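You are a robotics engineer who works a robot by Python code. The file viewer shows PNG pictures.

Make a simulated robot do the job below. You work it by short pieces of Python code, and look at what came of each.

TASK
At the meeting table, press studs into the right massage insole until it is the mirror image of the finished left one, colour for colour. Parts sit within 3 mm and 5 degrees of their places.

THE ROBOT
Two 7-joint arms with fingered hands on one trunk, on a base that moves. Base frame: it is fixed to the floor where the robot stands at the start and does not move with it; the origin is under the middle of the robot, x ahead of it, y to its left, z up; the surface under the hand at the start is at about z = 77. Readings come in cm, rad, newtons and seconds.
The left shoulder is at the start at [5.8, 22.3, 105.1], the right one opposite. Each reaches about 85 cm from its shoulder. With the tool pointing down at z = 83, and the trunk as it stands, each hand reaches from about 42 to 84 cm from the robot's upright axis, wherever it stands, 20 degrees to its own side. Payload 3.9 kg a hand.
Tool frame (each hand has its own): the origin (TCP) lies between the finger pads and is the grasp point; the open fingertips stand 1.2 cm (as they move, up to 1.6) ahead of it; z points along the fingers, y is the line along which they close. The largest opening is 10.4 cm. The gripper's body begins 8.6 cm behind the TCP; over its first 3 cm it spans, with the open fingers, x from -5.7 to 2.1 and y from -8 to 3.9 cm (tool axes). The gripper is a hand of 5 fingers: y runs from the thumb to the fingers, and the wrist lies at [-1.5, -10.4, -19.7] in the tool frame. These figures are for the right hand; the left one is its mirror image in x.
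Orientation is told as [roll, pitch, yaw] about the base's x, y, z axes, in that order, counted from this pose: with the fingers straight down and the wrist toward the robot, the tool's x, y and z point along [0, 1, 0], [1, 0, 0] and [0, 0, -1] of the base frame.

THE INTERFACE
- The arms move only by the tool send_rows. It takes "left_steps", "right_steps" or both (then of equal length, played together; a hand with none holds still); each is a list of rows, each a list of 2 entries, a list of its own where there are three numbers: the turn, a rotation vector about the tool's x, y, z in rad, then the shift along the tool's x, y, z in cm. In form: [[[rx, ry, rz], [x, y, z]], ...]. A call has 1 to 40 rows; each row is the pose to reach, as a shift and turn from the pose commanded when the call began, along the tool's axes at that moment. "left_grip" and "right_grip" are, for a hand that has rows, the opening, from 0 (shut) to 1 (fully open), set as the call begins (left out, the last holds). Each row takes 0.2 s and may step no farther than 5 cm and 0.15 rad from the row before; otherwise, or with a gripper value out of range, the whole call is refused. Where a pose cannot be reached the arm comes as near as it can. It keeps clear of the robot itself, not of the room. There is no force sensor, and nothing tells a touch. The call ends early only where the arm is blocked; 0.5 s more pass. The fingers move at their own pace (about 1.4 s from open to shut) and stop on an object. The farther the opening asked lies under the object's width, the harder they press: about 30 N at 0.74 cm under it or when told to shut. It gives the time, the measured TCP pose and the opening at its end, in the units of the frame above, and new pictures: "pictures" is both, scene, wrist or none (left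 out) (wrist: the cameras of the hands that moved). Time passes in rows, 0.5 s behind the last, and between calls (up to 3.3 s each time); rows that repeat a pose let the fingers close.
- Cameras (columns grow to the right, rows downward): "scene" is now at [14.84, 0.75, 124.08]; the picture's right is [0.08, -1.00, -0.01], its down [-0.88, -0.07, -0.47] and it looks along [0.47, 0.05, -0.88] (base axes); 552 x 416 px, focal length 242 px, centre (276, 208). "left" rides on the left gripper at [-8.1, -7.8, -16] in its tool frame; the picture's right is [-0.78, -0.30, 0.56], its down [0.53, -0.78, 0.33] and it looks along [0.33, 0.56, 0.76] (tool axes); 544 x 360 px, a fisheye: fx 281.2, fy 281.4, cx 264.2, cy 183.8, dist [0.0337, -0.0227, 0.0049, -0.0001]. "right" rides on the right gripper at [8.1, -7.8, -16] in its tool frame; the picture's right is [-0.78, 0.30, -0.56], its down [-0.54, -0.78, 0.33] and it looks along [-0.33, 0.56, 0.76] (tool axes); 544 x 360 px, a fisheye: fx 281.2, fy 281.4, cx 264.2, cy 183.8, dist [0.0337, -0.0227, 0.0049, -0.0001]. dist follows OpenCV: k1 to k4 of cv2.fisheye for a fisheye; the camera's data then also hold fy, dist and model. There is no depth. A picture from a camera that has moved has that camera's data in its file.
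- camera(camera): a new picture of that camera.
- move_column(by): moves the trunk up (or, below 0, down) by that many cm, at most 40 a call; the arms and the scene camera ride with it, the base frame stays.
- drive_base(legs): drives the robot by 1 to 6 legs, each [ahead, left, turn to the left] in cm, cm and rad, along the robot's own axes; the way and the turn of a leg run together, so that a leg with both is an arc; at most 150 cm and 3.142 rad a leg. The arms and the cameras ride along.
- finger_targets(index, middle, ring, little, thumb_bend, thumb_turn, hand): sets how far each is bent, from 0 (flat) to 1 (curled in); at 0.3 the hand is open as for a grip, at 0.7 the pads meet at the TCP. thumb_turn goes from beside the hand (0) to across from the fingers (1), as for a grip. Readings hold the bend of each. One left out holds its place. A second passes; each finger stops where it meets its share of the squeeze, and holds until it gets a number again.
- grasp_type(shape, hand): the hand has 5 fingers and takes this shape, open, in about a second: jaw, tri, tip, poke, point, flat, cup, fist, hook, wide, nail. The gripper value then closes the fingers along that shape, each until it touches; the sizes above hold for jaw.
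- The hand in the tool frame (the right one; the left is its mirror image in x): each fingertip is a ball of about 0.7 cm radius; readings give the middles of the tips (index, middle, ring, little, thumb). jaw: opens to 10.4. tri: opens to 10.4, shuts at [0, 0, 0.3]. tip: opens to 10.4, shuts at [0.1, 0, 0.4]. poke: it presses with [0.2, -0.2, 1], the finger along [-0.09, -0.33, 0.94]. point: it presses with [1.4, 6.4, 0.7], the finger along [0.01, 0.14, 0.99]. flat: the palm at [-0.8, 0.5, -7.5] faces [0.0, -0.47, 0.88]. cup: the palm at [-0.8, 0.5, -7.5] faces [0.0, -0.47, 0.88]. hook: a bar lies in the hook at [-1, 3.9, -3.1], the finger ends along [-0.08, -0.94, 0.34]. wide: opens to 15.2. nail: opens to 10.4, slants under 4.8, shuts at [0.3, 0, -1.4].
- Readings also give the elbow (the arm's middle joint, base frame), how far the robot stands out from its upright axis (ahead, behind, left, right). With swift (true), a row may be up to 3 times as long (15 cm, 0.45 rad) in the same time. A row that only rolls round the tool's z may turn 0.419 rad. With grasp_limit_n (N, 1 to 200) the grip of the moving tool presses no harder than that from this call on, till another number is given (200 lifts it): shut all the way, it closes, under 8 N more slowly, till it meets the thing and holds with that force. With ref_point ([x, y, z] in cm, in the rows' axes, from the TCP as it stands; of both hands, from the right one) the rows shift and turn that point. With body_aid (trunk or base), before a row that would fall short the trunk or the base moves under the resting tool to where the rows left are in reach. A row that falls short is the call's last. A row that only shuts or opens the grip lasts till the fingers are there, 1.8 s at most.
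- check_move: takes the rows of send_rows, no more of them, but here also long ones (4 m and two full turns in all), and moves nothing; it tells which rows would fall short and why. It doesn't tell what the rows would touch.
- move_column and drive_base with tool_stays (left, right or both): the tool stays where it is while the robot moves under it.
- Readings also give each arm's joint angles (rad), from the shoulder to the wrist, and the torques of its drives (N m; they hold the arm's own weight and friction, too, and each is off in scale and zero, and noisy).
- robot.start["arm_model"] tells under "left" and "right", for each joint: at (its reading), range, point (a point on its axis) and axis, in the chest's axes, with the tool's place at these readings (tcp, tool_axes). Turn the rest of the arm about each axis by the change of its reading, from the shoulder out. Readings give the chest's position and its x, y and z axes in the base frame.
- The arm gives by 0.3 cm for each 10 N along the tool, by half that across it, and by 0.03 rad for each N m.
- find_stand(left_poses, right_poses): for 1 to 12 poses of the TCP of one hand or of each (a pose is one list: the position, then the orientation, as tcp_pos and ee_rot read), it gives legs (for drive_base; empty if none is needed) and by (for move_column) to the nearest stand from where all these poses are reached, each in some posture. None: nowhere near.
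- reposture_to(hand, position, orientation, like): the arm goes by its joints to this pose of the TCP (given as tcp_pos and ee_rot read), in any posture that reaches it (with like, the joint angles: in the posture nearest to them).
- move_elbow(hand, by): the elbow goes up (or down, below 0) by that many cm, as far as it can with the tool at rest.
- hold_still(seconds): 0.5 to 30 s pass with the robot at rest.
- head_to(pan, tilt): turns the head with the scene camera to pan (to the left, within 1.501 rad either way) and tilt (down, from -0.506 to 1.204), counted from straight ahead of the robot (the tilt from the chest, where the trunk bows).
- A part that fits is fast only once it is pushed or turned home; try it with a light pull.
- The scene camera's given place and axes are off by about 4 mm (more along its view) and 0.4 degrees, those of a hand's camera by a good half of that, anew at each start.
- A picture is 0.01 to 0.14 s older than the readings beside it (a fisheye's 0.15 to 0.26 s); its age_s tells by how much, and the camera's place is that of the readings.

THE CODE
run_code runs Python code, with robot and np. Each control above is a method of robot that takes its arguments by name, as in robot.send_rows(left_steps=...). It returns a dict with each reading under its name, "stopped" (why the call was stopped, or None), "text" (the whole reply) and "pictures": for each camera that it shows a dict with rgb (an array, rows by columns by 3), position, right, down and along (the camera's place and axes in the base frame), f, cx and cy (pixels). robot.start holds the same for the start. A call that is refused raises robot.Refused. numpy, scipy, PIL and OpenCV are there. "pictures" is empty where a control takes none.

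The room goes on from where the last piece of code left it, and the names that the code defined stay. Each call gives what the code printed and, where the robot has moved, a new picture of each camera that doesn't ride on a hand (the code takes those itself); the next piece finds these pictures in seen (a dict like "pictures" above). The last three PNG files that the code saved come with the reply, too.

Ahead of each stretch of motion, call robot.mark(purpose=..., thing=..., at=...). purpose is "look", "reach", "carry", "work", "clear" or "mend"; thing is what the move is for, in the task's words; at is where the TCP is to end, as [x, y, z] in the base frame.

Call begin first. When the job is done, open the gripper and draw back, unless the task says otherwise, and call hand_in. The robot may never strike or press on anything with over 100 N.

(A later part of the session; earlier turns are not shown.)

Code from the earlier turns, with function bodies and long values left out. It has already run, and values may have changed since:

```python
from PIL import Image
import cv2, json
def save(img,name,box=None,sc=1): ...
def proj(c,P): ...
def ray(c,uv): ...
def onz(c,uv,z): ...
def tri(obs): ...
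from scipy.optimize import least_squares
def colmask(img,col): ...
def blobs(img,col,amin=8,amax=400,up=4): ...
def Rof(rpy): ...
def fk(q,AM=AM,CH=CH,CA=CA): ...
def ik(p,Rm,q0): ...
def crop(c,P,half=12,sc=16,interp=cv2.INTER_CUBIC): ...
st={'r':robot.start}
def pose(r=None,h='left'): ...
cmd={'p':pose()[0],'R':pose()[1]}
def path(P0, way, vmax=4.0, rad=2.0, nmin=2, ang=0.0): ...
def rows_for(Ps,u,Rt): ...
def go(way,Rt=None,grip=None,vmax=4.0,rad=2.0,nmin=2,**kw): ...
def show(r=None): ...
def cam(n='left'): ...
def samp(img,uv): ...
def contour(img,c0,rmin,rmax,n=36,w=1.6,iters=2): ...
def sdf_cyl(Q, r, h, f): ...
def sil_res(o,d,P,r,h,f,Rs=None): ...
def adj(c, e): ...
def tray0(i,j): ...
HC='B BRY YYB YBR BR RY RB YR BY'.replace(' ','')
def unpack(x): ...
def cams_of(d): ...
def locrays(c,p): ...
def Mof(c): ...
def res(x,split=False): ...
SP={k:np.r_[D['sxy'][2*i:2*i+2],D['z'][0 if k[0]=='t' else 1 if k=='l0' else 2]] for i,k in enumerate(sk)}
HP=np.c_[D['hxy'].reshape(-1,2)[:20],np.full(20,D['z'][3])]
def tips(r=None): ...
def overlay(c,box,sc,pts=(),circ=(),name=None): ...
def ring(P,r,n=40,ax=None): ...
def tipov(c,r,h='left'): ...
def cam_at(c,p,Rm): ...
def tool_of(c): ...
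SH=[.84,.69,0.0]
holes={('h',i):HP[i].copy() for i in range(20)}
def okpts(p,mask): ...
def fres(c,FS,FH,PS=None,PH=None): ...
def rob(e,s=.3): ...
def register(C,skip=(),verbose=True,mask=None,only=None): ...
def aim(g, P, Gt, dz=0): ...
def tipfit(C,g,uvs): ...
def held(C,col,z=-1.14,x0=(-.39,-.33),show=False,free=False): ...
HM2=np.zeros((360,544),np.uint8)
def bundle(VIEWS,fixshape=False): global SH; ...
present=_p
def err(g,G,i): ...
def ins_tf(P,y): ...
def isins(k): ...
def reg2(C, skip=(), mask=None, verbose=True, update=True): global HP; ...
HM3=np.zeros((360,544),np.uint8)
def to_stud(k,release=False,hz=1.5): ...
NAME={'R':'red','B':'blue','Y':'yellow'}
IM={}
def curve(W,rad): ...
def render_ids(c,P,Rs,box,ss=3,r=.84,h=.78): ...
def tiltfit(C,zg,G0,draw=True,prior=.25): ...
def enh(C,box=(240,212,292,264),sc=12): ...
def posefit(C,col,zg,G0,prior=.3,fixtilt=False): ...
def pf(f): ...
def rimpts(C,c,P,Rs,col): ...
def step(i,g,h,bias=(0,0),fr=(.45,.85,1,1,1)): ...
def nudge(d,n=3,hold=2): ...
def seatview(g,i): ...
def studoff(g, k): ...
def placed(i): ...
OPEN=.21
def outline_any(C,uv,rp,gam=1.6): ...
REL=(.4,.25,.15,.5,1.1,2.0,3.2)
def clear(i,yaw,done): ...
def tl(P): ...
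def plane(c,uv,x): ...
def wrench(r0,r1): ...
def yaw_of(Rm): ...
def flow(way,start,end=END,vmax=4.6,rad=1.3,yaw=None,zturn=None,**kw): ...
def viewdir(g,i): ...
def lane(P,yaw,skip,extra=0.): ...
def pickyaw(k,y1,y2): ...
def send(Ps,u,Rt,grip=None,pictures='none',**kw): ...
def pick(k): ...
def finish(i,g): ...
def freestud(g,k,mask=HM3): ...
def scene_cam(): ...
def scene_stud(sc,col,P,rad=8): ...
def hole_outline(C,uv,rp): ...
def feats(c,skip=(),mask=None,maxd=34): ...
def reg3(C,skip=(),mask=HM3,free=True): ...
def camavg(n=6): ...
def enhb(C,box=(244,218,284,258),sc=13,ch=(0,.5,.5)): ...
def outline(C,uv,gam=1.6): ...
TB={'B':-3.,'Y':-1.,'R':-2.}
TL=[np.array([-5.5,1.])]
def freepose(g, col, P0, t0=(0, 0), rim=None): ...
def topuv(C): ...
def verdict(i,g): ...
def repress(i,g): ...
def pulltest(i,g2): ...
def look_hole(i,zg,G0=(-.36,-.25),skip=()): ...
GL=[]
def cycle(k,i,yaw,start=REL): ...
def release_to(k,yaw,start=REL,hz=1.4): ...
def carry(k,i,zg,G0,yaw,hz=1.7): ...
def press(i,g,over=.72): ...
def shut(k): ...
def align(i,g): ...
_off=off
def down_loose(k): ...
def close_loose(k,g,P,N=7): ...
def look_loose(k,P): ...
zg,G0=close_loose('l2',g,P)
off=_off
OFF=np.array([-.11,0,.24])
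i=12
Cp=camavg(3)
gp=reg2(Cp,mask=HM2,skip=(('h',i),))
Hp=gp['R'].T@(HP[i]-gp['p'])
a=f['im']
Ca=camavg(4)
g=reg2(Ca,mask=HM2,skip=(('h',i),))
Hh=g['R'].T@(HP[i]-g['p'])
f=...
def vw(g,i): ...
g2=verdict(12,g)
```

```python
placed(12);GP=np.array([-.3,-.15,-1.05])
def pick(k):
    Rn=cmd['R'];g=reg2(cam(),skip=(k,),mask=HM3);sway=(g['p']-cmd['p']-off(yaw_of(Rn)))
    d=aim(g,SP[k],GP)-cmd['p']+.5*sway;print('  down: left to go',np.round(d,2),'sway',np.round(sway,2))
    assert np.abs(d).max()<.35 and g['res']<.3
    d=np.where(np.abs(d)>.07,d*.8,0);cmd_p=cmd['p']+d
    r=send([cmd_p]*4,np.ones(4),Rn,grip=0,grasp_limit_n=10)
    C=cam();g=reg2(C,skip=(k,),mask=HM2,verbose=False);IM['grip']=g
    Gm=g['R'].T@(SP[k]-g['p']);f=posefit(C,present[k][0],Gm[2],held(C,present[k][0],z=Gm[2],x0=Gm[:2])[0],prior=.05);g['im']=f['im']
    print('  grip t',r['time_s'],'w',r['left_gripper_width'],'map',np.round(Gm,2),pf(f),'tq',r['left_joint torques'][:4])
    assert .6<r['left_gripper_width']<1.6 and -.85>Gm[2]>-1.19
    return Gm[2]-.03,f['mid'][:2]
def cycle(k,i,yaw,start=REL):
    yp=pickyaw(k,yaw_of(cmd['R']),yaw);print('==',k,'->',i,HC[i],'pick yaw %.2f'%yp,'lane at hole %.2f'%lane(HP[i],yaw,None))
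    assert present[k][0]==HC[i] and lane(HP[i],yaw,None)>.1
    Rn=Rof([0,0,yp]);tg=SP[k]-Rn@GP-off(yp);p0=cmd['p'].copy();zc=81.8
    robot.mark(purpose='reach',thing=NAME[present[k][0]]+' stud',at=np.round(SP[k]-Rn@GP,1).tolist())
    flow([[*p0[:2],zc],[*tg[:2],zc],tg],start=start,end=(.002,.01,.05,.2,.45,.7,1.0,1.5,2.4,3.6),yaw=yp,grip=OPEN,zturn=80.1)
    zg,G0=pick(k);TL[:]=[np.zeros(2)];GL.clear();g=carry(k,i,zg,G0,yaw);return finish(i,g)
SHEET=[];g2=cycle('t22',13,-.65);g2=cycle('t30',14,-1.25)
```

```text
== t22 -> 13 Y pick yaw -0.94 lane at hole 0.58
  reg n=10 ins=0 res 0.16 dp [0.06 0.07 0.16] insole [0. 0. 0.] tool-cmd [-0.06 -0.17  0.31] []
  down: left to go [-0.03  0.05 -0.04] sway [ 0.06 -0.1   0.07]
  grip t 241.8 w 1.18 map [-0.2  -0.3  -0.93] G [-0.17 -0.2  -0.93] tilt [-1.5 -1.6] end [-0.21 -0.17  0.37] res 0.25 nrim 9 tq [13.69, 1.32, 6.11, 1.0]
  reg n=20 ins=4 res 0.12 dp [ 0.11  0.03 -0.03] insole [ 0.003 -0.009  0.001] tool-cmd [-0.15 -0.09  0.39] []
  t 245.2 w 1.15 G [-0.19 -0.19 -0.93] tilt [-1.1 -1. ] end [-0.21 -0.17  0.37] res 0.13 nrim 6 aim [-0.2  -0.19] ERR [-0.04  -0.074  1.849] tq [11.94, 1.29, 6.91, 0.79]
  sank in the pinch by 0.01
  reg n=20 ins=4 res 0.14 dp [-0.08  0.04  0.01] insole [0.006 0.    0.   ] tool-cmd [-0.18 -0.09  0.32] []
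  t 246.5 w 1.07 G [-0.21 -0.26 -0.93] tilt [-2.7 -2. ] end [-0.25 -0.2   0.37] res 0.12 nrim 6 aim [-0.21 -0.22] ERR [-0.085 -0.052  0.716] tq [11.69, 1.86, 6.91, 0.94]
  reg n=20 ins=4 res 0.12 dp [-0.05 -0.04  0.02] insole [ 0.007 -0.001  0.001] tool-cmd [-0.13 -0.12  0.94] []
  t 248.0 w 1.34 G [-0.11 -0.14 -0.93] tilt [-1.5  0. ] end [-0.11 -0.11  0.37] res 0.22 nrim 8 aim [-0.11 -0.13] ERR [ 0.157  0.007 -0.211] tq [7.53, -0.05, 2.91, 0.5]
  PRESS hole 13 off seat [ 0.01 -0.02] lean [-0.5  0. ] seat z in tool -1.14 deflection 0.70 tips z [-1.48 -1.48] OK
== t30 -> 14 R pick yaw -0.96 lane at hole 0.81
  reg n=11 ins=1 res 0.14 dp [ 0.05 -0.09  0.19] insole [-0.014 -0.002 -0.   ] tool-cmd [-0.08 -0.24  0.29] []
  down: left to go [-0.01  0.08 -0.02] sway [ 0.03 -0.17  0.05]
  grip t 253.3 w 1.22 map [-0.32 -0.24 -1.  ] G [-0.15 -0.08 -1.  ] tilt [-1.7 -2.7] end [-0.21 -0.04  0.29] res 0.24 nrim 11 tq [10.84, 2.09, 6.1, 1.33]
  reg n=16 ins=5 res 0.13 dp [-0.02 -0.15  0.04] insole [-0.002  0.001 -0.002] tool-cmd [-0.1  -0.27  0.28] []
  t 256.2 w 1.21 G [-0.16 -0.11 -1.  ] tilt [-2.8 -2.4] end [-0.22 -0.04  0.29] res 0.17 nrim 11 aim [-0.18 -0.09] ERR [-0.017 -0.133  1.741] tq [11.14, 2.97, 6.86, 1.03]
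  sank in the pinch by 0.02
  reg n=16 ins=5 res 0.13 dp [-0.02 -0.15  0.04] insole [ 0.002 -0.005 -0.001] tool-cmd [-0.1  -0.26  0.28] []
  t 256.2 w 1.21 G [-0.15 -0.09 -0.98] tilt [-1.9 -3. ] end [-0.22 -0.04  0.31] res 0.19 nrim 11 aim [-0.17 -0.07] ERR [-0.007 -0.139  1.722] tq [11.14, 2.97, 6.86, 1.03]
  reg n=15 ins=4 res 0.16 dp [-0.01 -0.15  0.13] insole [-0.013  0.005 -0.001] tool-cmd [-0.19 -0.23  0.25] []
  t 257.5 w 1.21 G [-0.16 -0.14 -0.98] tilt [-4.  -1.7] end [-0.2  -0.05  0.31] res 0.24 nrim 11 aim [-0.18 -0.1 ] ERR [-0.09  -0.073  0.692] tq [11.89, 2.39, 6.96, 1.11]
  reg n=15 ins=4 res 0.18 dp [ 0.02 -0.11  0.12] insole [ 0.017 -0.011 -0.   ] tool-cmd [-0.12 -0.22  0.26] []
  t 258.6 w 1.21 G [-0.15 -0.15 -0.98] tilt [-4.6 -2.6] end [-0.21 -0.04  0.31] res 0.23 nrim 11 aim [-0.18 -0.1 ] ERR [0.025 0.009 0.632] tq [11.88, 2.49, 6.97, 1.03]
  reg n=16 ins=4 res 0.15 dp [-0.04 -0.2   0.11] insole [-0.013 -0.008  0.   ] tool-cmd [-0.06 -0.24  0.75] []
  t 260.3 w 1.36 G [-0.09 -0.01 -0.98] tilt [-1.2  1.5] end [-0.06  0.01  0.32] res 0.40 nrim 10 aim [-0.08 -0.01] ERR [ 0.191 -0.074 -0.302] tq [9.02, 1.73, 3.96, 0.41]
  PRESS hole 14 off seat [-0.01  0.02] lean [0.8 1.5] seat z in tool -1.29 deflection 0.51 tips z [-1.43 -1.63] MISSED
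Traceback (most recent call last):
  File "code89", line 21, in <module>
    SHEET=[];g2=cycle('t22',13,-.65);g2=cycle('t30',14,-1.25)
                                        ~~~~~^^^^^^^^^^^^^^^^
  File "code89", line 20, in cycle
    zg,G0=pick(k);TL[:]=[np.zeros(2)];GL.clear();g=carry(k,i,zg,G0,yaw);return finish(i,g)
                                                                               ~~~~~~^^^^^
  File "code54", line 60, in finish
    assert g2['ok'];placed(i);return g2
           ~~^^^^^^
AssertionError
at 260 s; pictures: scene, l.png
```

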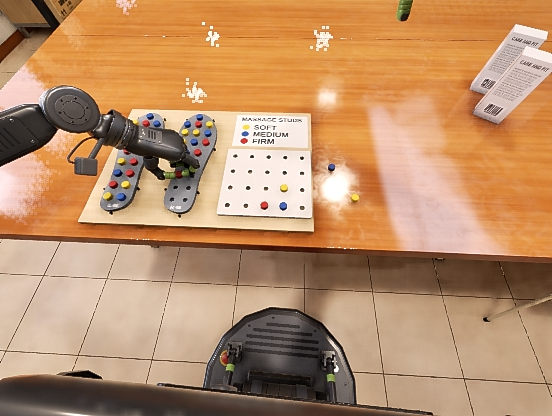

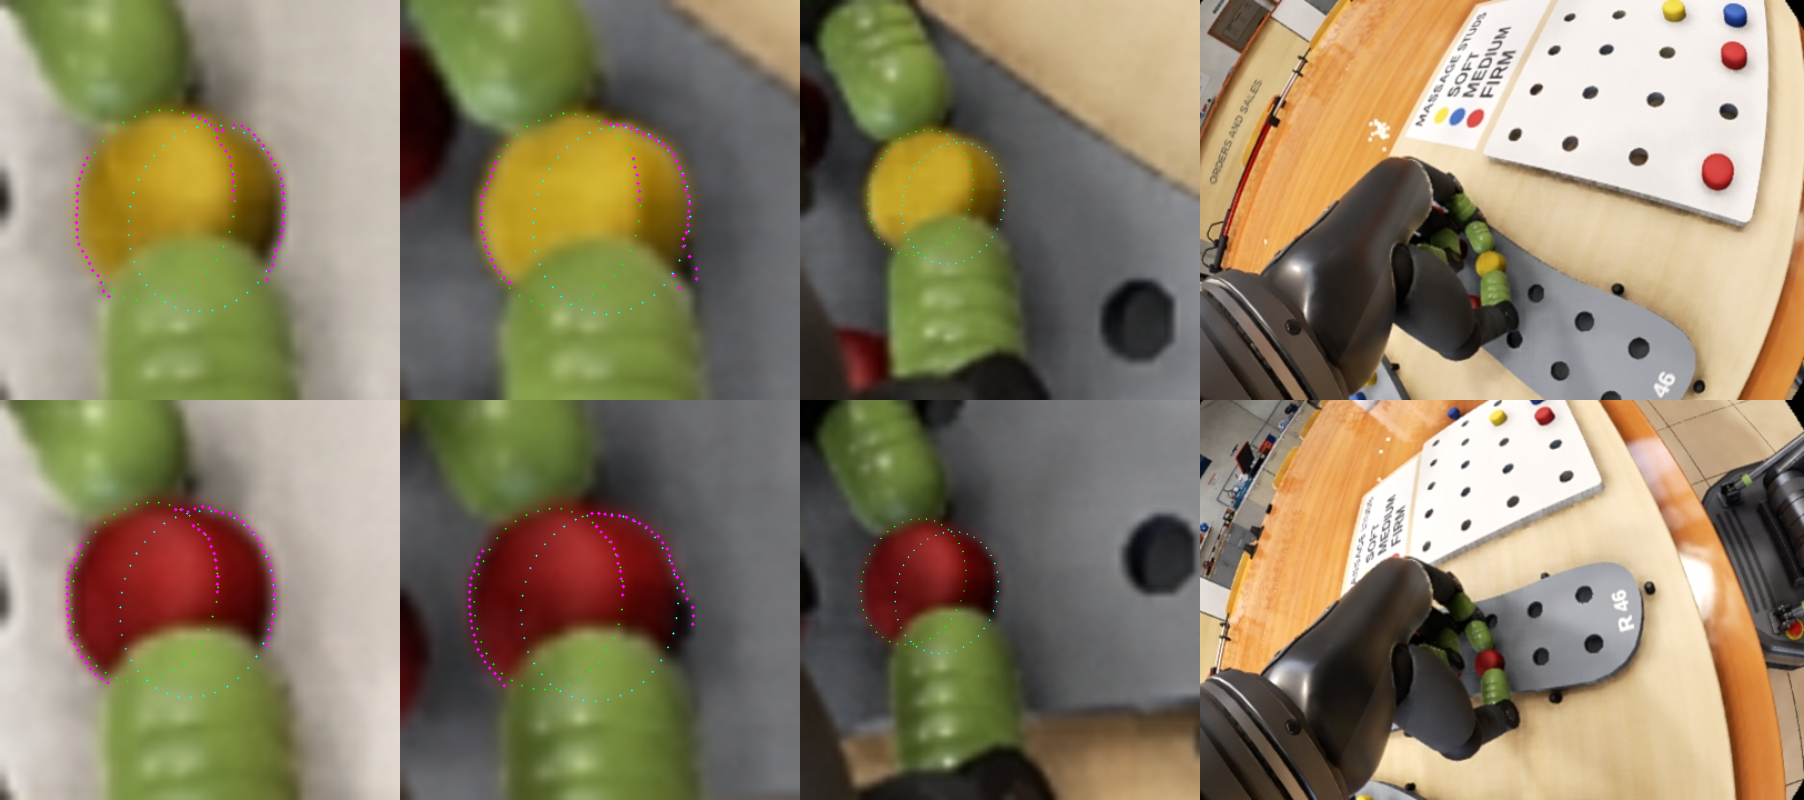

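```python
g2=IM['over']
def pulltest(i,g2):
    p0=cmd['p'].copy();up=(g2['p'][2]-p0[2]-OFF[2])+.55
    r=send([p0+[0,0,up*a] for a in (.3,.6,.85,1,1,1)],np.ones(6),cmd['R'],grip=0,grasp_limit_n=3)
    C=cam();gt=register(C,mask=HM2,only=lambda k:not isins(k),verbose=False);rise=gt['p'][2]-g2['p'][2]
    f=posefit(C,HC[i],-1.1,held(C,HC[i],z=-1.1,x0=g2['G'][:2])[0],prior=.05)
    f0=posefit(g2['C'],HC[i],-1.1,held(g2['C'],HC[i],z=-1.1,x0=g2['G'][:2])[0],prior=.05)
    print('hand rose %.2f; stud in pinch moved'%rise,np.round(f['mid']-f0['mid'],2))
    box=(235,170,395,290)
    a=overlay(g2['c'],box,5,[(ring(holes[k],.505),(255,0,0)) for k in holes if k[0]=='h' and k[1]!=i]);b=overlay(gt['c'],box,5,[(ring(holes[k],.505),(255,0,0)) for k in holes if k[0]=='h' and k[1]!=i])
    # insole height from the size and place of its holes
    FS,FH=feats(gt['c'],(('h',i),),HM2);LH=[(k,locrays(C,p)) for k,p in FH if k[0]=='h']
    s=least_squares(lambda x:np.r_[rob(np.concatenate(fres(gt['c'],[],LH,None,{k:holes[k]+[x[0],x[1],x[2]*(66-holes[k][0])/(66-HP[i,0])] for k,_ in LH})),.5),x[:2]/.1],np.zeros(3),x_scale=.1)
    print('insole shift and rise at the stud',np.round(s.x,2))
    return np.hstack([a,b])
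Image.fromarray(pulltest(14,g2)).save('l.png')
```

```text
hand rose 0.63; stud in pinch moved [-0.06 -0.18  0.  ]
insole shift and rise at the stud [0.01 0.17 0.33]
at 262 s; pictures: scene, l.png
```

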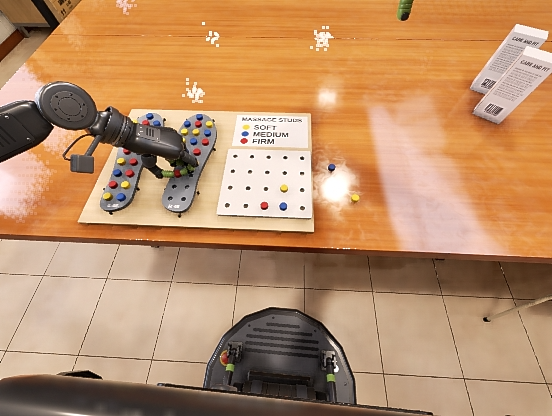

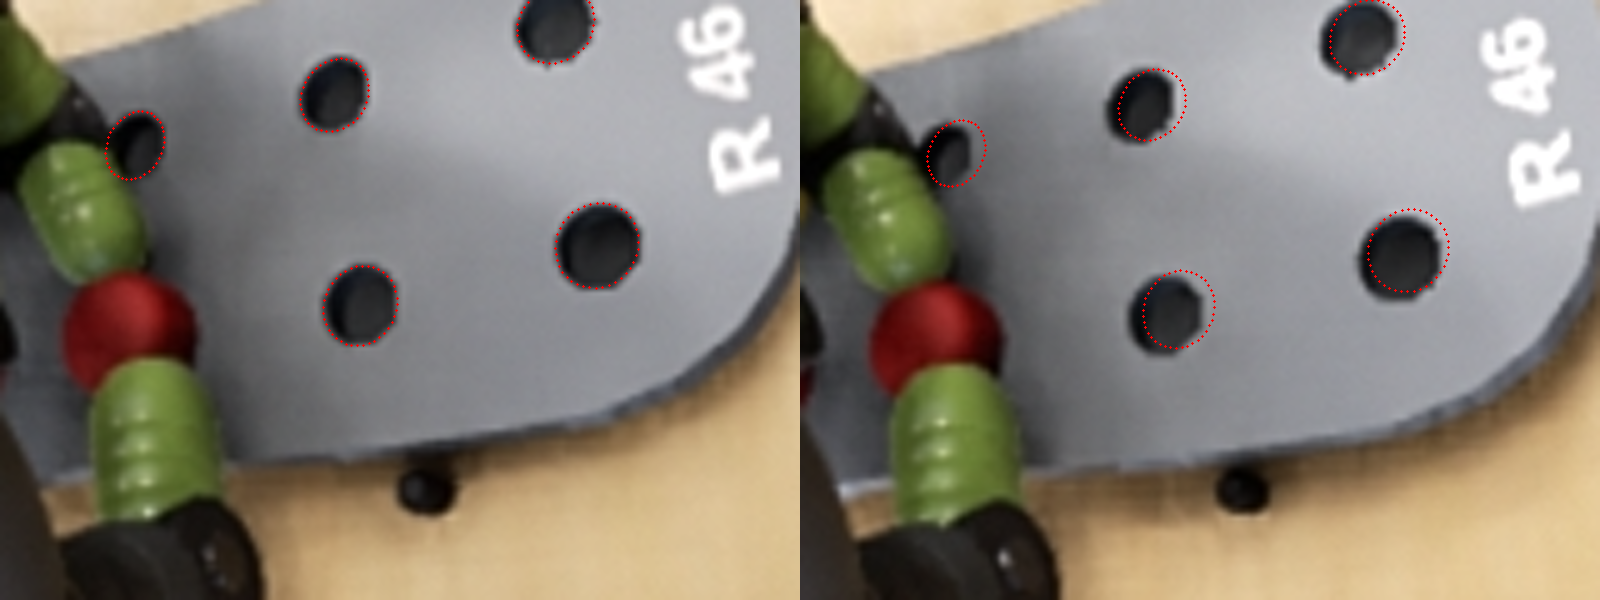

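```python
placed(14);robot.mark(purpose='clear',thing='red stud',at=[46.3,26.5,81.8])
nudge([0,0,-.6],2,0)
sc=scene_cam()
for k in ('l1','l3'): print(k,np.round(scene_stud(sc,present[k][0],SP[k])-SP[k],2))
GP=np.array([-.3,-.16,-1.1]);OFF=np.array([-.05,-.02,.24])
release_to('l1',-.55,start=(.02,.05,.15,.5,1.1,2.0,3.2));g,P,Gm=down_loose('l1')
```

```text
l1 [-0.15 -0.03  0.  ]
l3 [ 0.44 -0.24  0.  ]
  reg3 [('l3', 0.25), (('t', 0, 3), 0.17), (('t', 1, 4), 0.2)] dp [ 0.06 -0.09  0.13] dr [ 0.001  0.001 -0.001] tool-cmd [-0.14 -0.04  0.31]
  stud moved on the map by [-0.04 -0.05  0.  ]
  reg3 [('l3', 0.25), (('t', 0, 3), 0.15), (('t', 1, 4), 0.15)] dp [0.01 0.08 0.1 ] dr [ 0.001  0.001 -0.001] tool-cmd [-0.12  0.06  0.32]
  stud in tool [-0.41 -0.14 -1.09] [-0.06 -0.05  0.  ] [16.95, -0.16, 6.75, 0.95, -0.5, 0.27, -0.12]
at 269 s; pictures: scene, l.png, a.png
```

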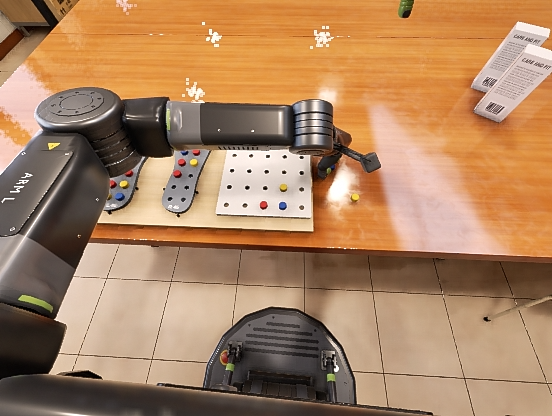

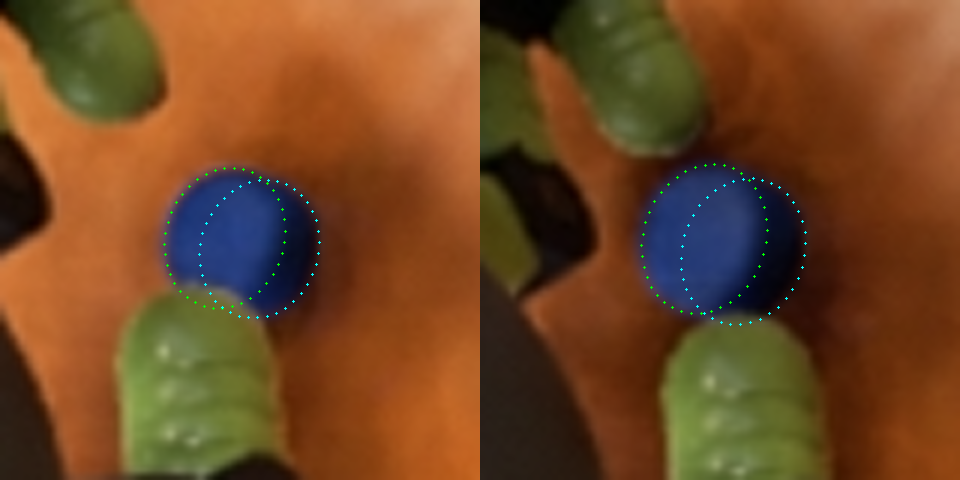

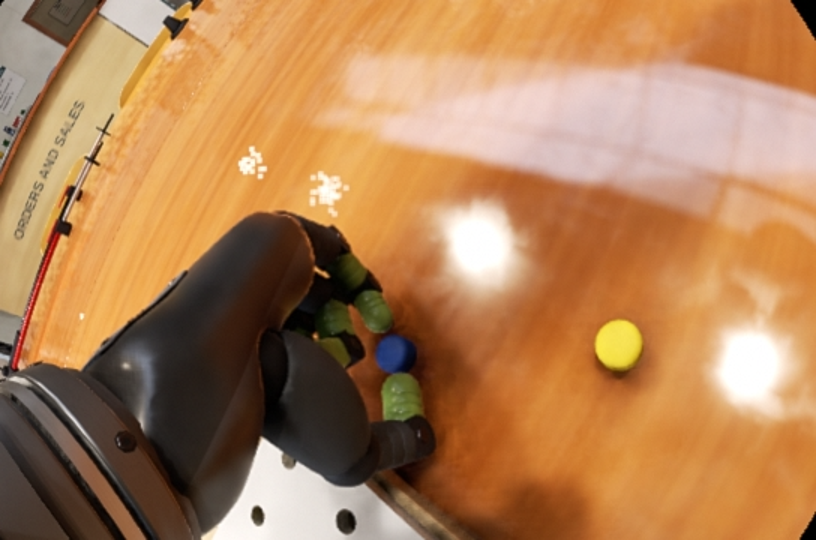

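```python
send([cmd['p']]*6,np.ones(6),cmd['R'],grip=0,grasp_limit_n=7);zg,G0=look_loose('l1',P)
OFF=np.array([-.11,0,.24]);TL[:]=[IM['grip']['f']['tl']-[TB['B'],0]];GL.clear();print(lane(HP[15],-.7,None))
assert np.abs(TL[0]).max()<10
g=carry('l1',15,zg,G0,-.7)
Ca=camavg(4);f=posefit(Ca,'B',g['G'][2],g['G'],prior=.3);print(pf(f))
Image.fromarray(np.hstack([IM['grip']['im'],f['im'],enhb(Ca)])).save('l.png')
```

```text
reg3 [('l3', 0.23), (('t', 0, 3), 0.16), (('t', 1, 4), 0.16)] dp [0.   0.07 0.09] dr [ 0.002  0.001 -0.001] tool-cmd [-0.13  0.06  0.33]
  grip t 271.4 w 1.12 map [-0.4  -0.13 -1.07] G [-0.44 -0.18 -1.07] tilt [-3.8 -2.3] end [-0.49 -0.09  0.23] res 0.29 nrim 12 tq [16.92, -0.36, 6.52, 1.38]
0.4966742364646731
  reg n=20 ins=4 res 0.15 dp [0.03 0.07 0.09] insole [ 0.01   0.06  -0.004] tool-cmd [-0.03 -0.    0.27] []
  t 276.2 w 1.04 G [-0.39 -0.21 -1.07] tilt [-4.9 -3.4] end [-0.46 -0.1   0.22] res 0.09 nrim 12 aim [-0.44 -0.18] ERR [ 0.072 -0.041  1.731] tq [10.51, 0.9, 6.75, 1.12]
  sank in the pinch by -0.03
  reg n=20 ins=4 res 0.15 dp [0.03 0.07 0.1 ] insole [ 0.002  0.001 -0.001] tool-cmd [-0.03  0.01  0.28] []
  t 276.2 w 1.04 G [-0.4  -0.24 -1.1 ] tilt [-6.  -3.8] end [-0.49 -0.11  0.19] res 0.08 nrim 13 aim [-0.46 -0.19] ERR [ 0.048 -0.048  1.771] tq [10.51, 0.9, 6.75, 1.12]
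G [-0.4  -0.27 -1.1 ] tilt [-8.6 -4.1] end [-0.49 -0.07  0.19] res 0.11 nrim 13
at 276 s; pictures: scene, l.png
```

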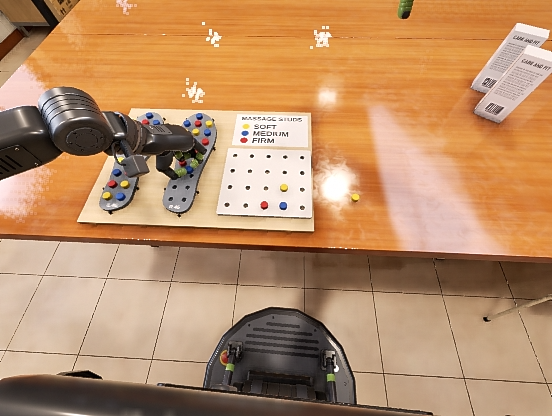

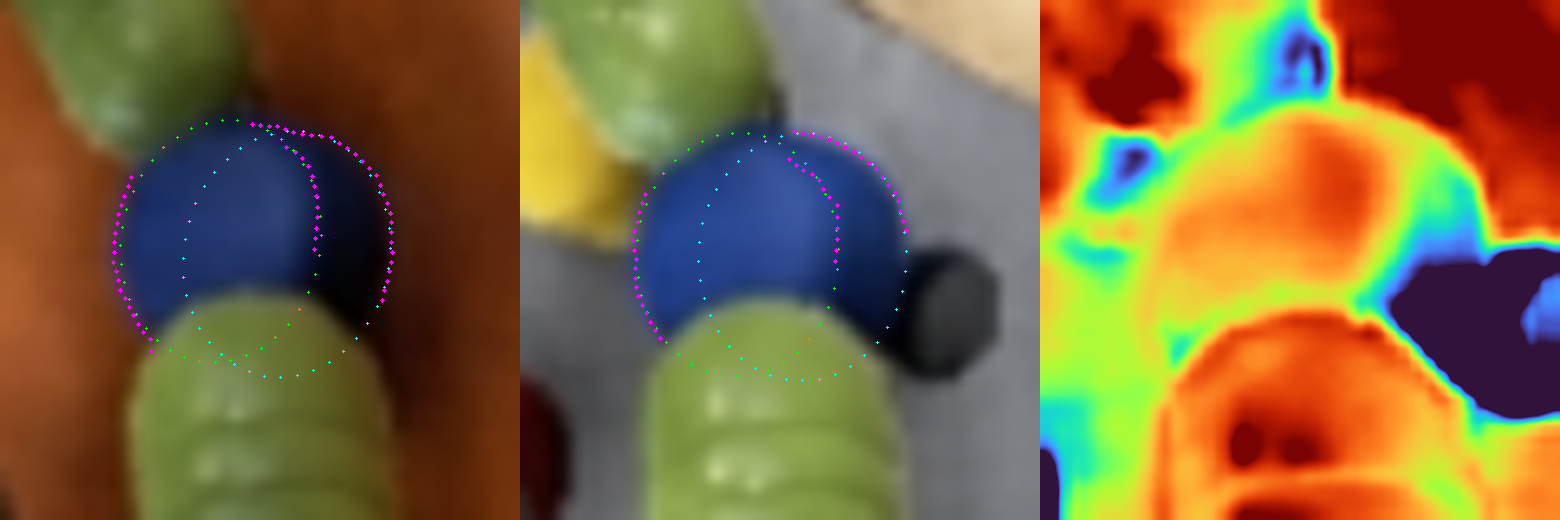

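```python
import inspect
import io
g['e']=g['e']+np.append((cmd['R']@np.array([0.02,-0.03,0]))[:2],0)
SHEET=[]
g2=finish(15,g)
```

```text
reg n=19 ins=3 res 0.14 dp [ 0.01 -0.09 -0.07] insole [ 0.009  0.01  -0.   ] tool-cmd [-0.09 -0.05  0.22] []
  t 277.4 w 1.04 G [-0.42 -0.3  -1.1 ] tilt [-6.3 -3.7] end [-0.5  -0.15  0.19] res 0.13 nrim 13 aim [-0.47 -0.21] ERR [-0.005 -0.075  0.665] tq [11.03, 1.57, 6.67, 1.4]
  reg n=17 ins=3 res 0.13 dp [-0.06 -0.04  0.08] insole [ 0.063 -0.073  0.004] tool-cmd [-0.02 -0.11  0.86] []
  t 278.8 w 1.26 G [-0.41 -0.17 -1.1 ] tilt [-2.2 -0.8] end [-0.43 -0.12  0.2 ] res 0.15 nrim 11 aim [-0.42 -0.16] ERR [ 0.064  0.051 -0.086] tq [6.46, -0.58, 2.73, 0.59]
  PRESS hole 15 off seat [0.   0.04] lean [ 0.8 -0.8] seat z in tool -1.19 deflection 0.62 tips z [-1.38 -1.56] OK
at 279 s; pictures: scene, l.png
```

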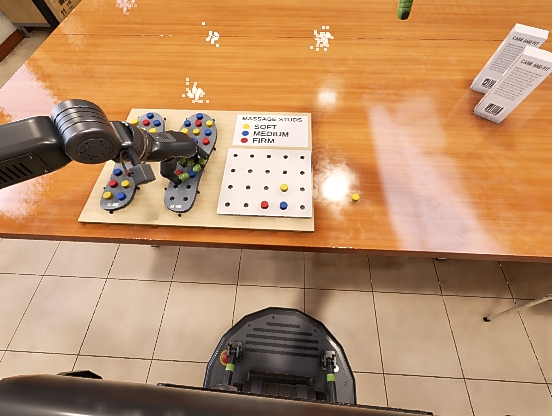

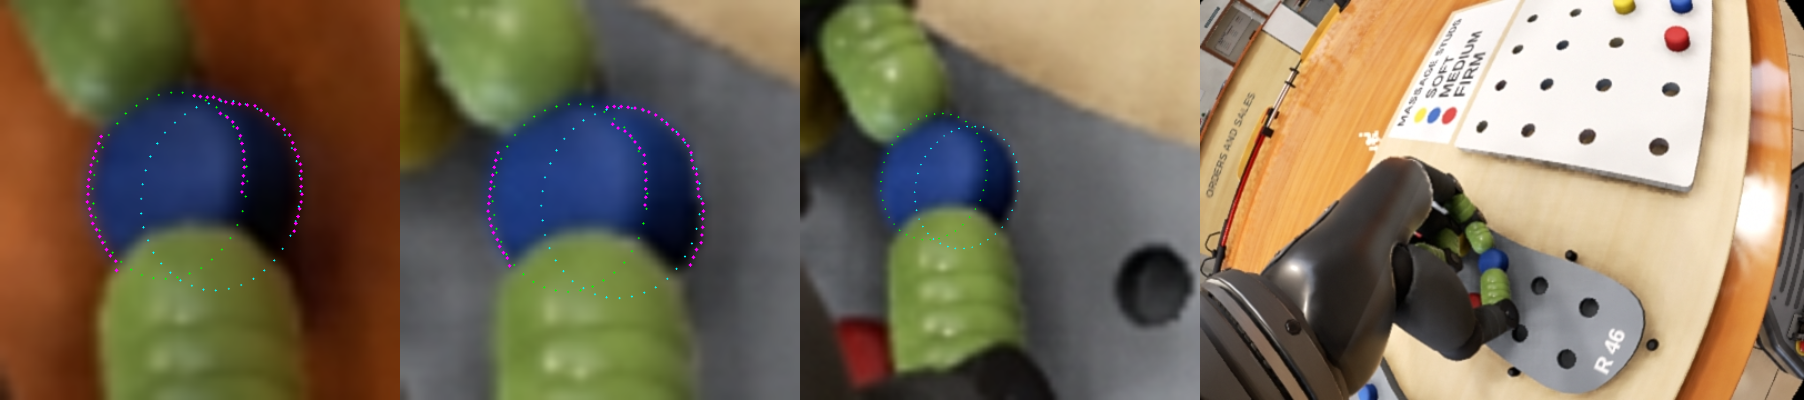

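```python
print(SP['l3'], present.keys())
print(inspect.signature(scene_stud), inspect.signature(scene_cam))
im=seen['scene']['rgb']
Image.fromarray(im[170:225,325:385]).resize((900,825),Image.BICUBIC).save('a.png')
for y in (-1.4,-1.28,-1.1,-0.9,-0.7):
    print(y,[round(lane(HP[i],y,None),2) for i in (16,17,18,19)])
print(HP[16],HP[17],HP[18],HP[19])
```

```text
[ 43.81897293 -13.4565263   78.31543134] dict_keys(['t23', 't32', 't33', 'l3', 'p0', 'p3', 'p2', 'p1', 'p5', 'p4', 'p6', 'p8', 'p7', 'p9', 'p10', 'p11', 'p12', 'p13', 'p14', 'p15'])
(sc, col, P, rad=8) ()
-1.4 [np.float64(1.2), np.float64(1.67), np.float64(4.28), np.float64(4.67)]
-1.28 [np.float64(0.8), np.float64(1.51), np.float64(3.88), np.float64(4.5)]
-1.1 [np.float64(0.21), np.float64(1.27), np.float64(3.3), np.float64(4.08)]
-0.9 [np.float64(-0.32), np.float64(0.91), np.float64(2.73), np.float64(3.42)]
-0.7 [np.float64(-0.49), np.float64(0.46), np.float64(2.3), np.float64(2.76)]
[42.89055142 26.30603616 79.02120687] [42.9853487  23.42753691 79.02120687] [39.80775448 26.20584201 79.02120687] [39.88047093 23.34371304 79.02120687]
at 279 s; pictures: a.png
```

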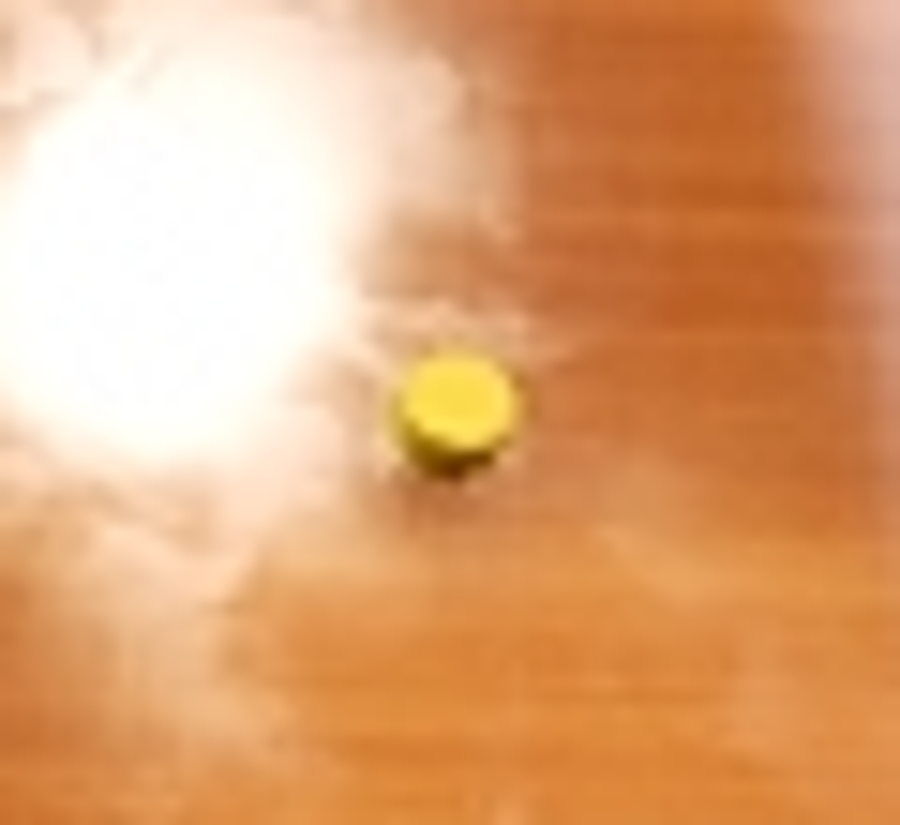

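```python
GP=np.array([-.3,-.16,-1.1]); OFF=np.array([-.05,-.02,.24])
release_to('l3',-0.9)
show()
c=cam('left'); Image.fromarray(c['rgb']).resize((1088,720)).save('a.png')
```

```text
t 284.0 cmd [ 44.27 -13.33  78.38] pos [44.17, -13.4, 78.75] rot [0.004, 0.002, -0.897] w 2.27 tips [-0.17, 1.74, -1.4] [-0.18, -1.87, -1.48] chest [2.12, -0.19, 105.68]
at 284 s; pictures: scene, a.png
```

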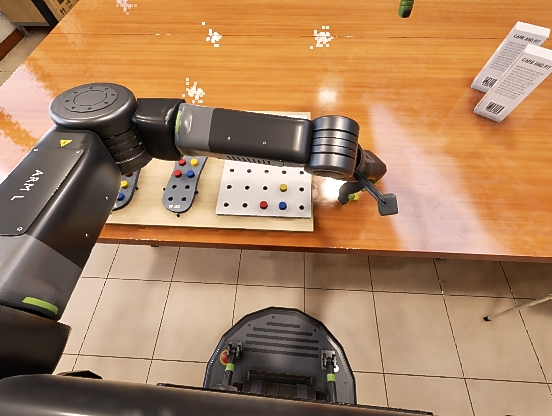

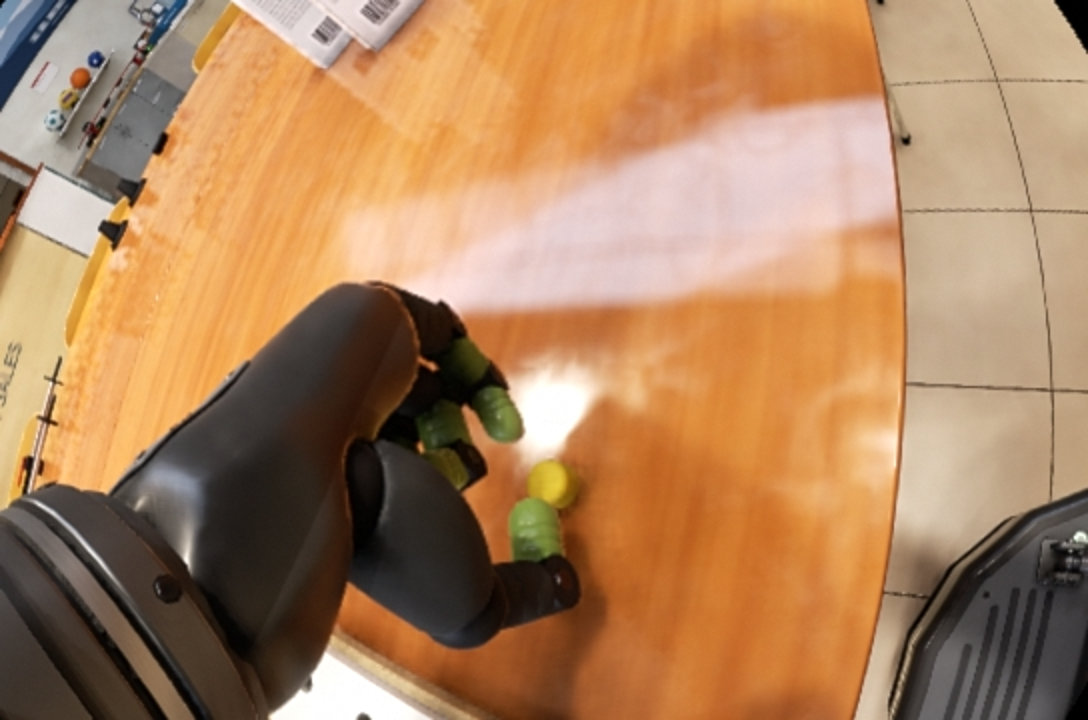

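```python
g,P,Gm=down_loose('l3')
show()
```

```text
reg3 [] dp [-0.06 -0.07  0.03] dr [0. 0. 0.] tool-cmd [-0.04  0.    0.25]
  stud moved on the map by [-0.14  0.03  0.  ]
  reg3 [] dp [-0.03 -0.08  0.14] dr [0. 0. 0.] tool-cmd [-0.07  0.    0.22]
  stud in tool [-0.28 -0.09 -1.13] [-0.11 -0.01  0.  ] [15.66, 0.1, 7.21, 1.36, -0.37, 0.42, -0.05]
t 285.2 cmd [ 44.06 -13.36  76.96] pos [43.85, -13.28, 77.0] rot [0.003, 0.003, -0.9] w 2.27 tips [-0.17, 1.74, -1.4] [-0.18, -1.87, -1.48] chest [2.13, -0.18, 105.65]
at 285 s; pictures: scene, l.png, a.png
```

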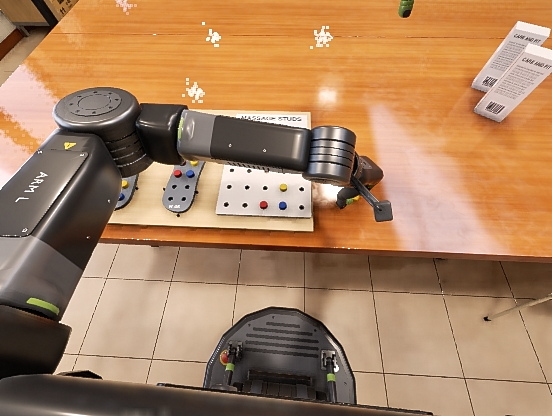

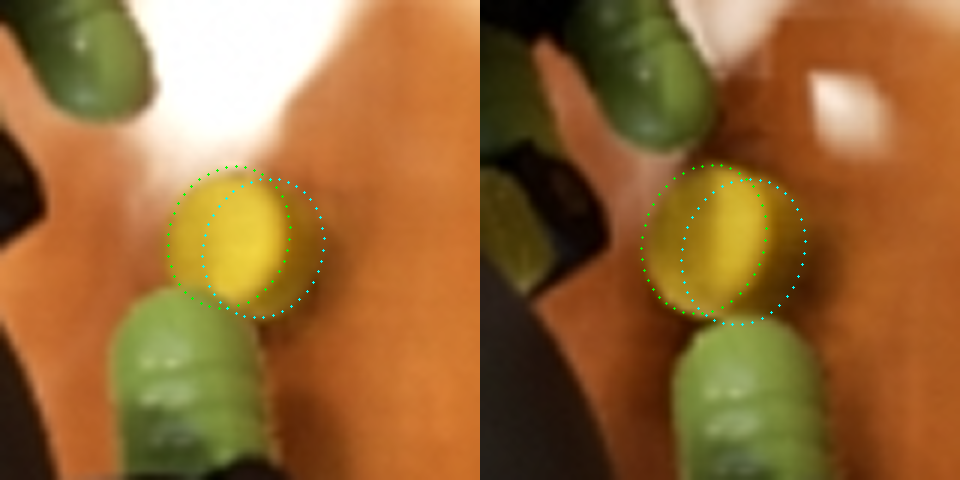

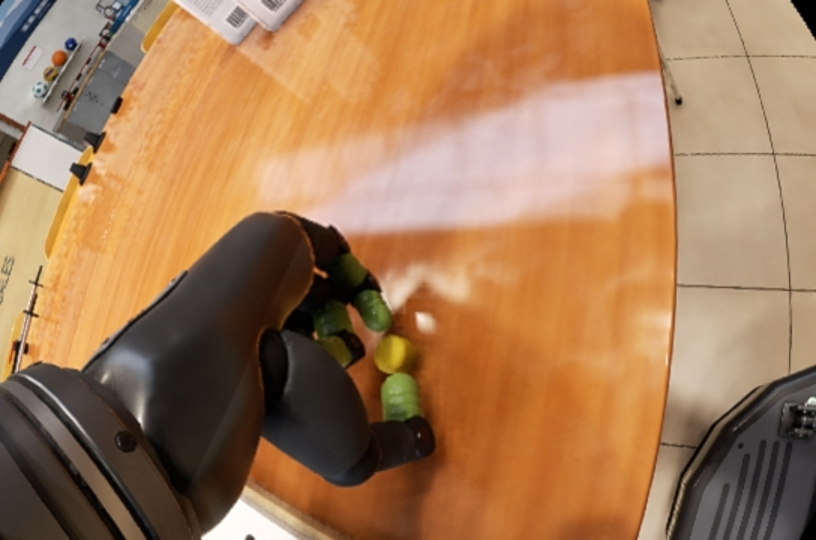

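```python
send([cmd['p']]*6,np.ones(6),cmd['R'],grip=0,grasp_limit_n=7)
zg,G0=look_loose('l3',P)
print(zg,G0)
```

```text
reg3 [] dp [ 0.02 -0.06 -0.02] dr [0. 0. 0.] tool-cmd [-0.11 -0.01  0.27]
  grip t 287.6 w 1.19 map [-0.25 -0.08 -1.09] G [-0.3  -0.26 -1.08] tilt [-4.7 -2.4] end [-0.36 -0.15  0.21] res 0.19 nrim 9 tq [14.82, -0.52, 6.33, 0.93]
-1.1153149212715847 [-0.31843128 -0.2279393 ]
at 288 s; pictures: scene, l.png
```

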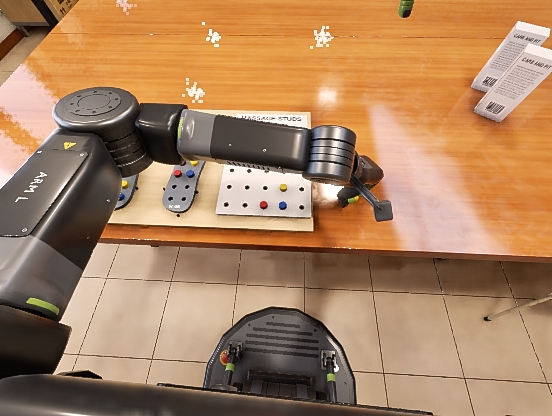

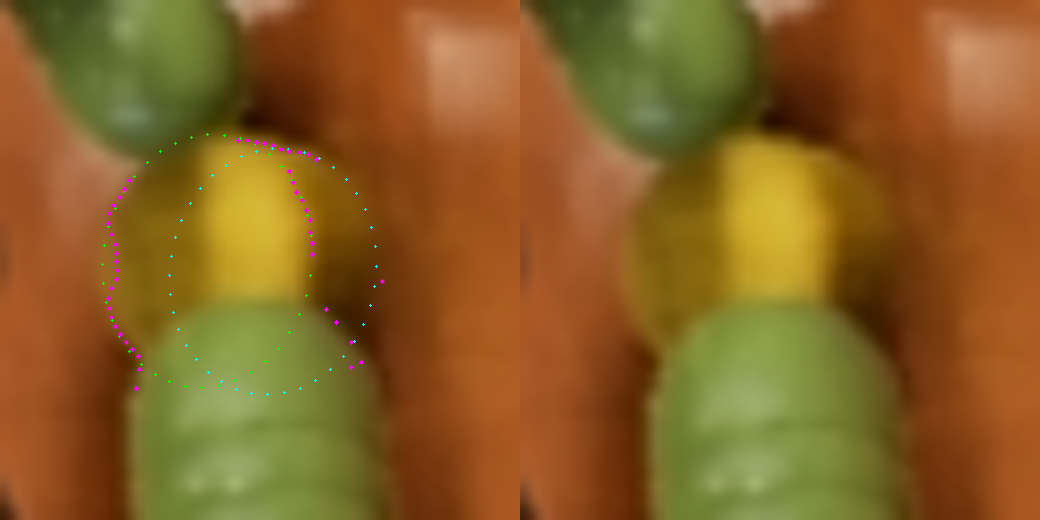

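```python
OFF=np.array([-.11,0,.24]); TL[:]=[]; GL.clear()
g=carry('l3',16,zg,G0,-1.28)
Image.fromarray(np.hstack([cv2.resize(g['im'],(520,520)),cv2.resize(g['c']['rgb'],(786,520))])).save('l.png')
```

```text
reg n=12 ins=3 res 0.13 dp [ 0.04 -0.02  0.07] insole [0.017 0.007 0.   ] tool-cmd [-0.08 -0.    0.22] []
  t 292.5 w 1.12 G [-0.28 -0.29 -1.08] tilt [-3.2 -2. ] end [-0.33 -0.22  0.21] res 0.15 nrim 11 aim [-0.31 -0.26] ERR [0.001 0.154 1.682] tq [9.85, 1.45, 6.8, 0.96]
  sank in the pinch by -0.00
at 292 s; pictures: scene, l.png
```

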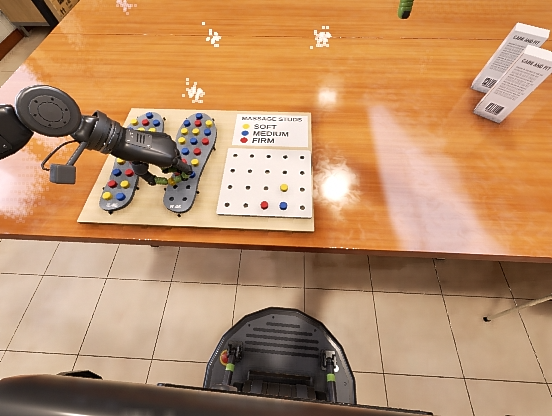

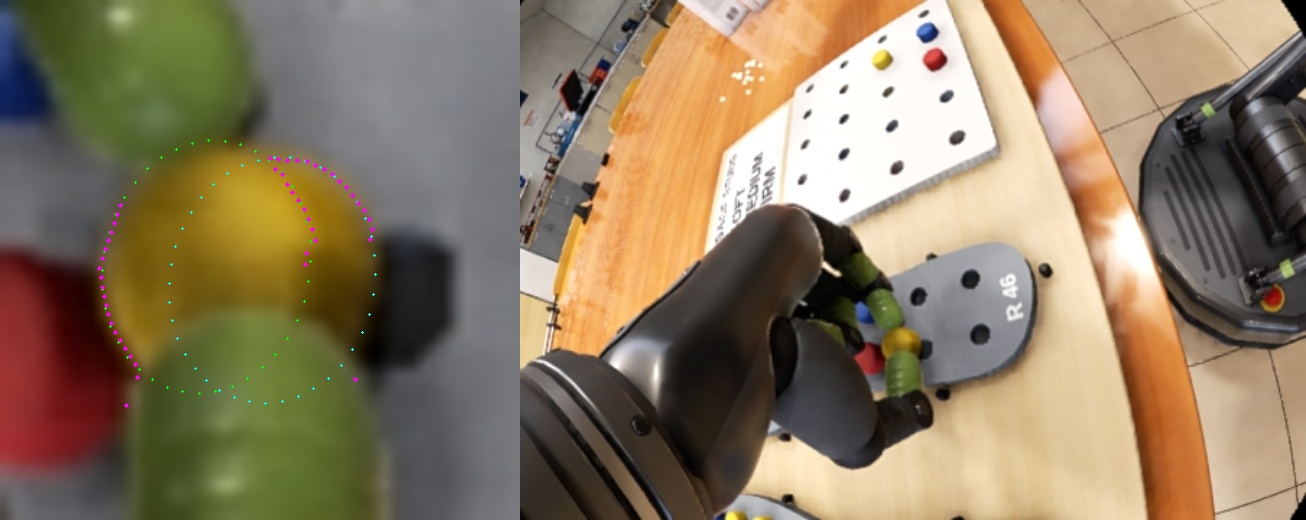

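```python
SHEET=[]
g2=finish(16,g)
```

```text
reg n=13 ins=2 res 0.14 dp [ 0.09 -0.18  0.1 ] insole [-0.003  0.019  0.   ] tool-cmd [-0.16 -0.05  0.24] []
  t 293.7 w 1.12 G [-0.29 -0.37 -1.08] tilt [-6.1 -3.4] end [-0.37 -0.23  0.21] res 0.20 nrim 9 aim [-0.33 -0.26] ERR [-0.077  0.06   0.709] tq [9.85, 2.31, 6.52, 1.0]
  reg n=13 ins=2 res 0.14 dp [-0.02 -0.22  0.2 ] insole [0.034 0.011 0.001] tool-cmd [-0.18  0.02  1.05] []
  t 295.2 w 1.34 G [-0.32 -0.26 -1.08] tilt [-2.9 -1.4] end [-0.36 -0.2   0.21] res 0.26 nrim 9 aim [-0.33 -0.24] ERR [-0.027  0.054  0.082] tq [6.52, -0.4, 3.29, 0.18]
  PRESS hole 16 off seat [0.03 0.03] lean [-1.9 -1.4] seat z in tool -1.00 deflection 0.81 tips z [-1.38 -1.53] OK
at 295 s; pictures: scene, l.png
```

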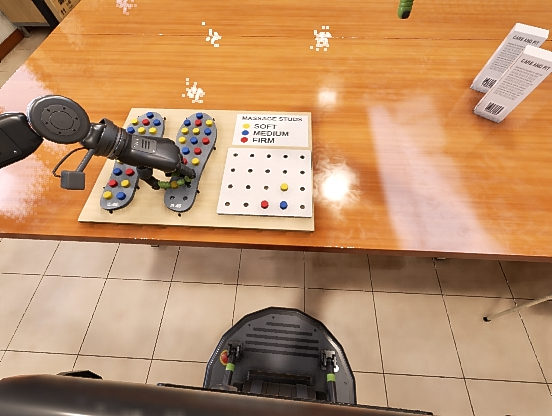

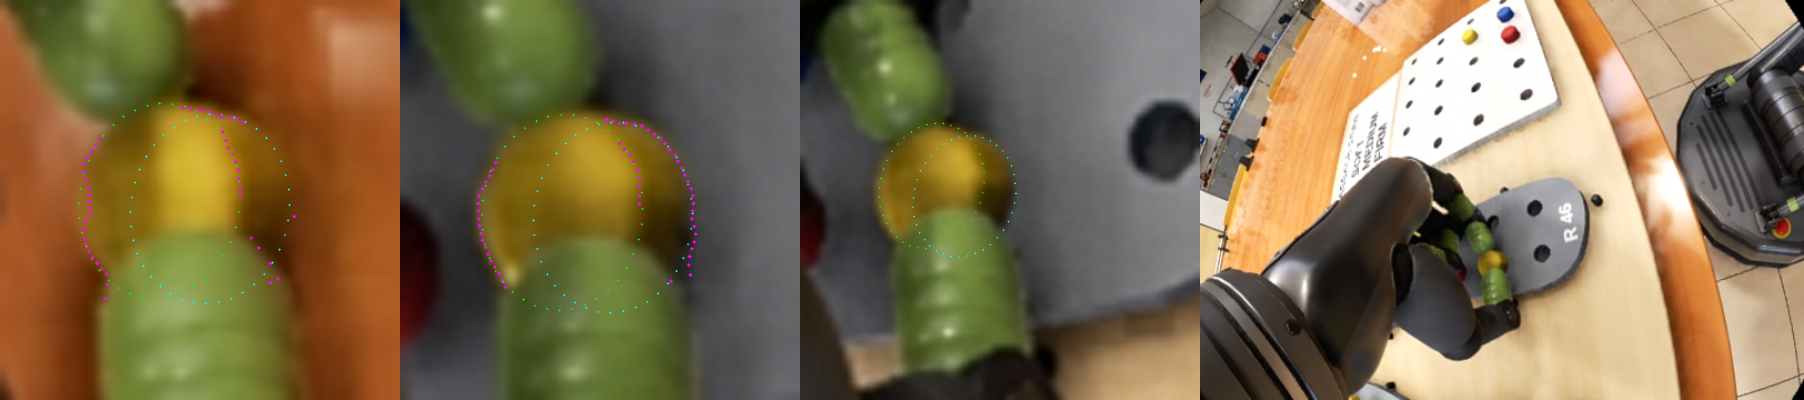

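```python
for _ in range(3):
    gg=verdict(16,g)
Image.fromarray(np.hstack([cv2.resize(gg['im'],(600,600)),cv2.resize(gg['sv'],(600,600))])).save('l.png')
```

```text
reg n=13 ins=2 res 0.15 dp [-0.03 -0.22  0.2 ] insole [0.034 0.01  0.001] tool-cmd [-0.18  0.02  1.05] []
  t 295.2 w 1.34 G [-0.32 -0.27 -1.08] tilt [-3.4 -1.6] end [-0.36 -0.19  0.21] res 0.25 nrim 9 aim [-0.34 -0.25] ERR [-0.031  0.06   0.083] tq [6.52, -0.4, 3.29, 0.18]
  PRESS hole 16 off seat [0.02 0.03] lean [-2.4 -1.6] seat z in tool -1.00 deflection 0.81 tips z [-1.38 -1.53] OK
  reg n=13 ins=2 res 0.15 dp [-0.03 -0.22  0.2 ] insole [0.034 0.007 0.   ] tool-cmd [-0.18  0.02  1.05] []
  t 295.2 w 1.34 G [-0.33 -0.26 -1.08] tilt [-2.8 -1.3] end [-0.36 -0.2   0.21] res 0.23 nrim 9 aim [-0.34 -0.24] ERR [-0.03   0.055  0.081] tq [6.52, -0.4, 3.29, 0.18]
  PRESS hole 16 off seat [0.02 0.03] lean [-1.8 -1.3] seat z in tool -1.00 deflection 0.81 tips z [-1.38 -1.53] OK
  reg n=13 ins=2 res 0.13 dp [-0.03 -0.21  0.2 ] insole [0.032 0.016 0.001] tool-cmd [-0.18  0.02  1.05] []
  t 295.2 w 1.34 G [-0.33 -0.27 -1.08] tilt [-2.9 -1.5] end [-0.36 -0.2   0.21] res 0.27 nrim 9 aim [-0.34 -0.25] ERR [-0.034  0.061  0.087] tq [6.52, -0.4, 3.29, 0.18]
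  PRESS hole 16 off seat [0.02 0.03] lean [-1.9 -1.5] seat z in tool -1.00 deflection 0.81 tips z [-1.38 -1.53] OK
at 295 s; pictures: l.png
```

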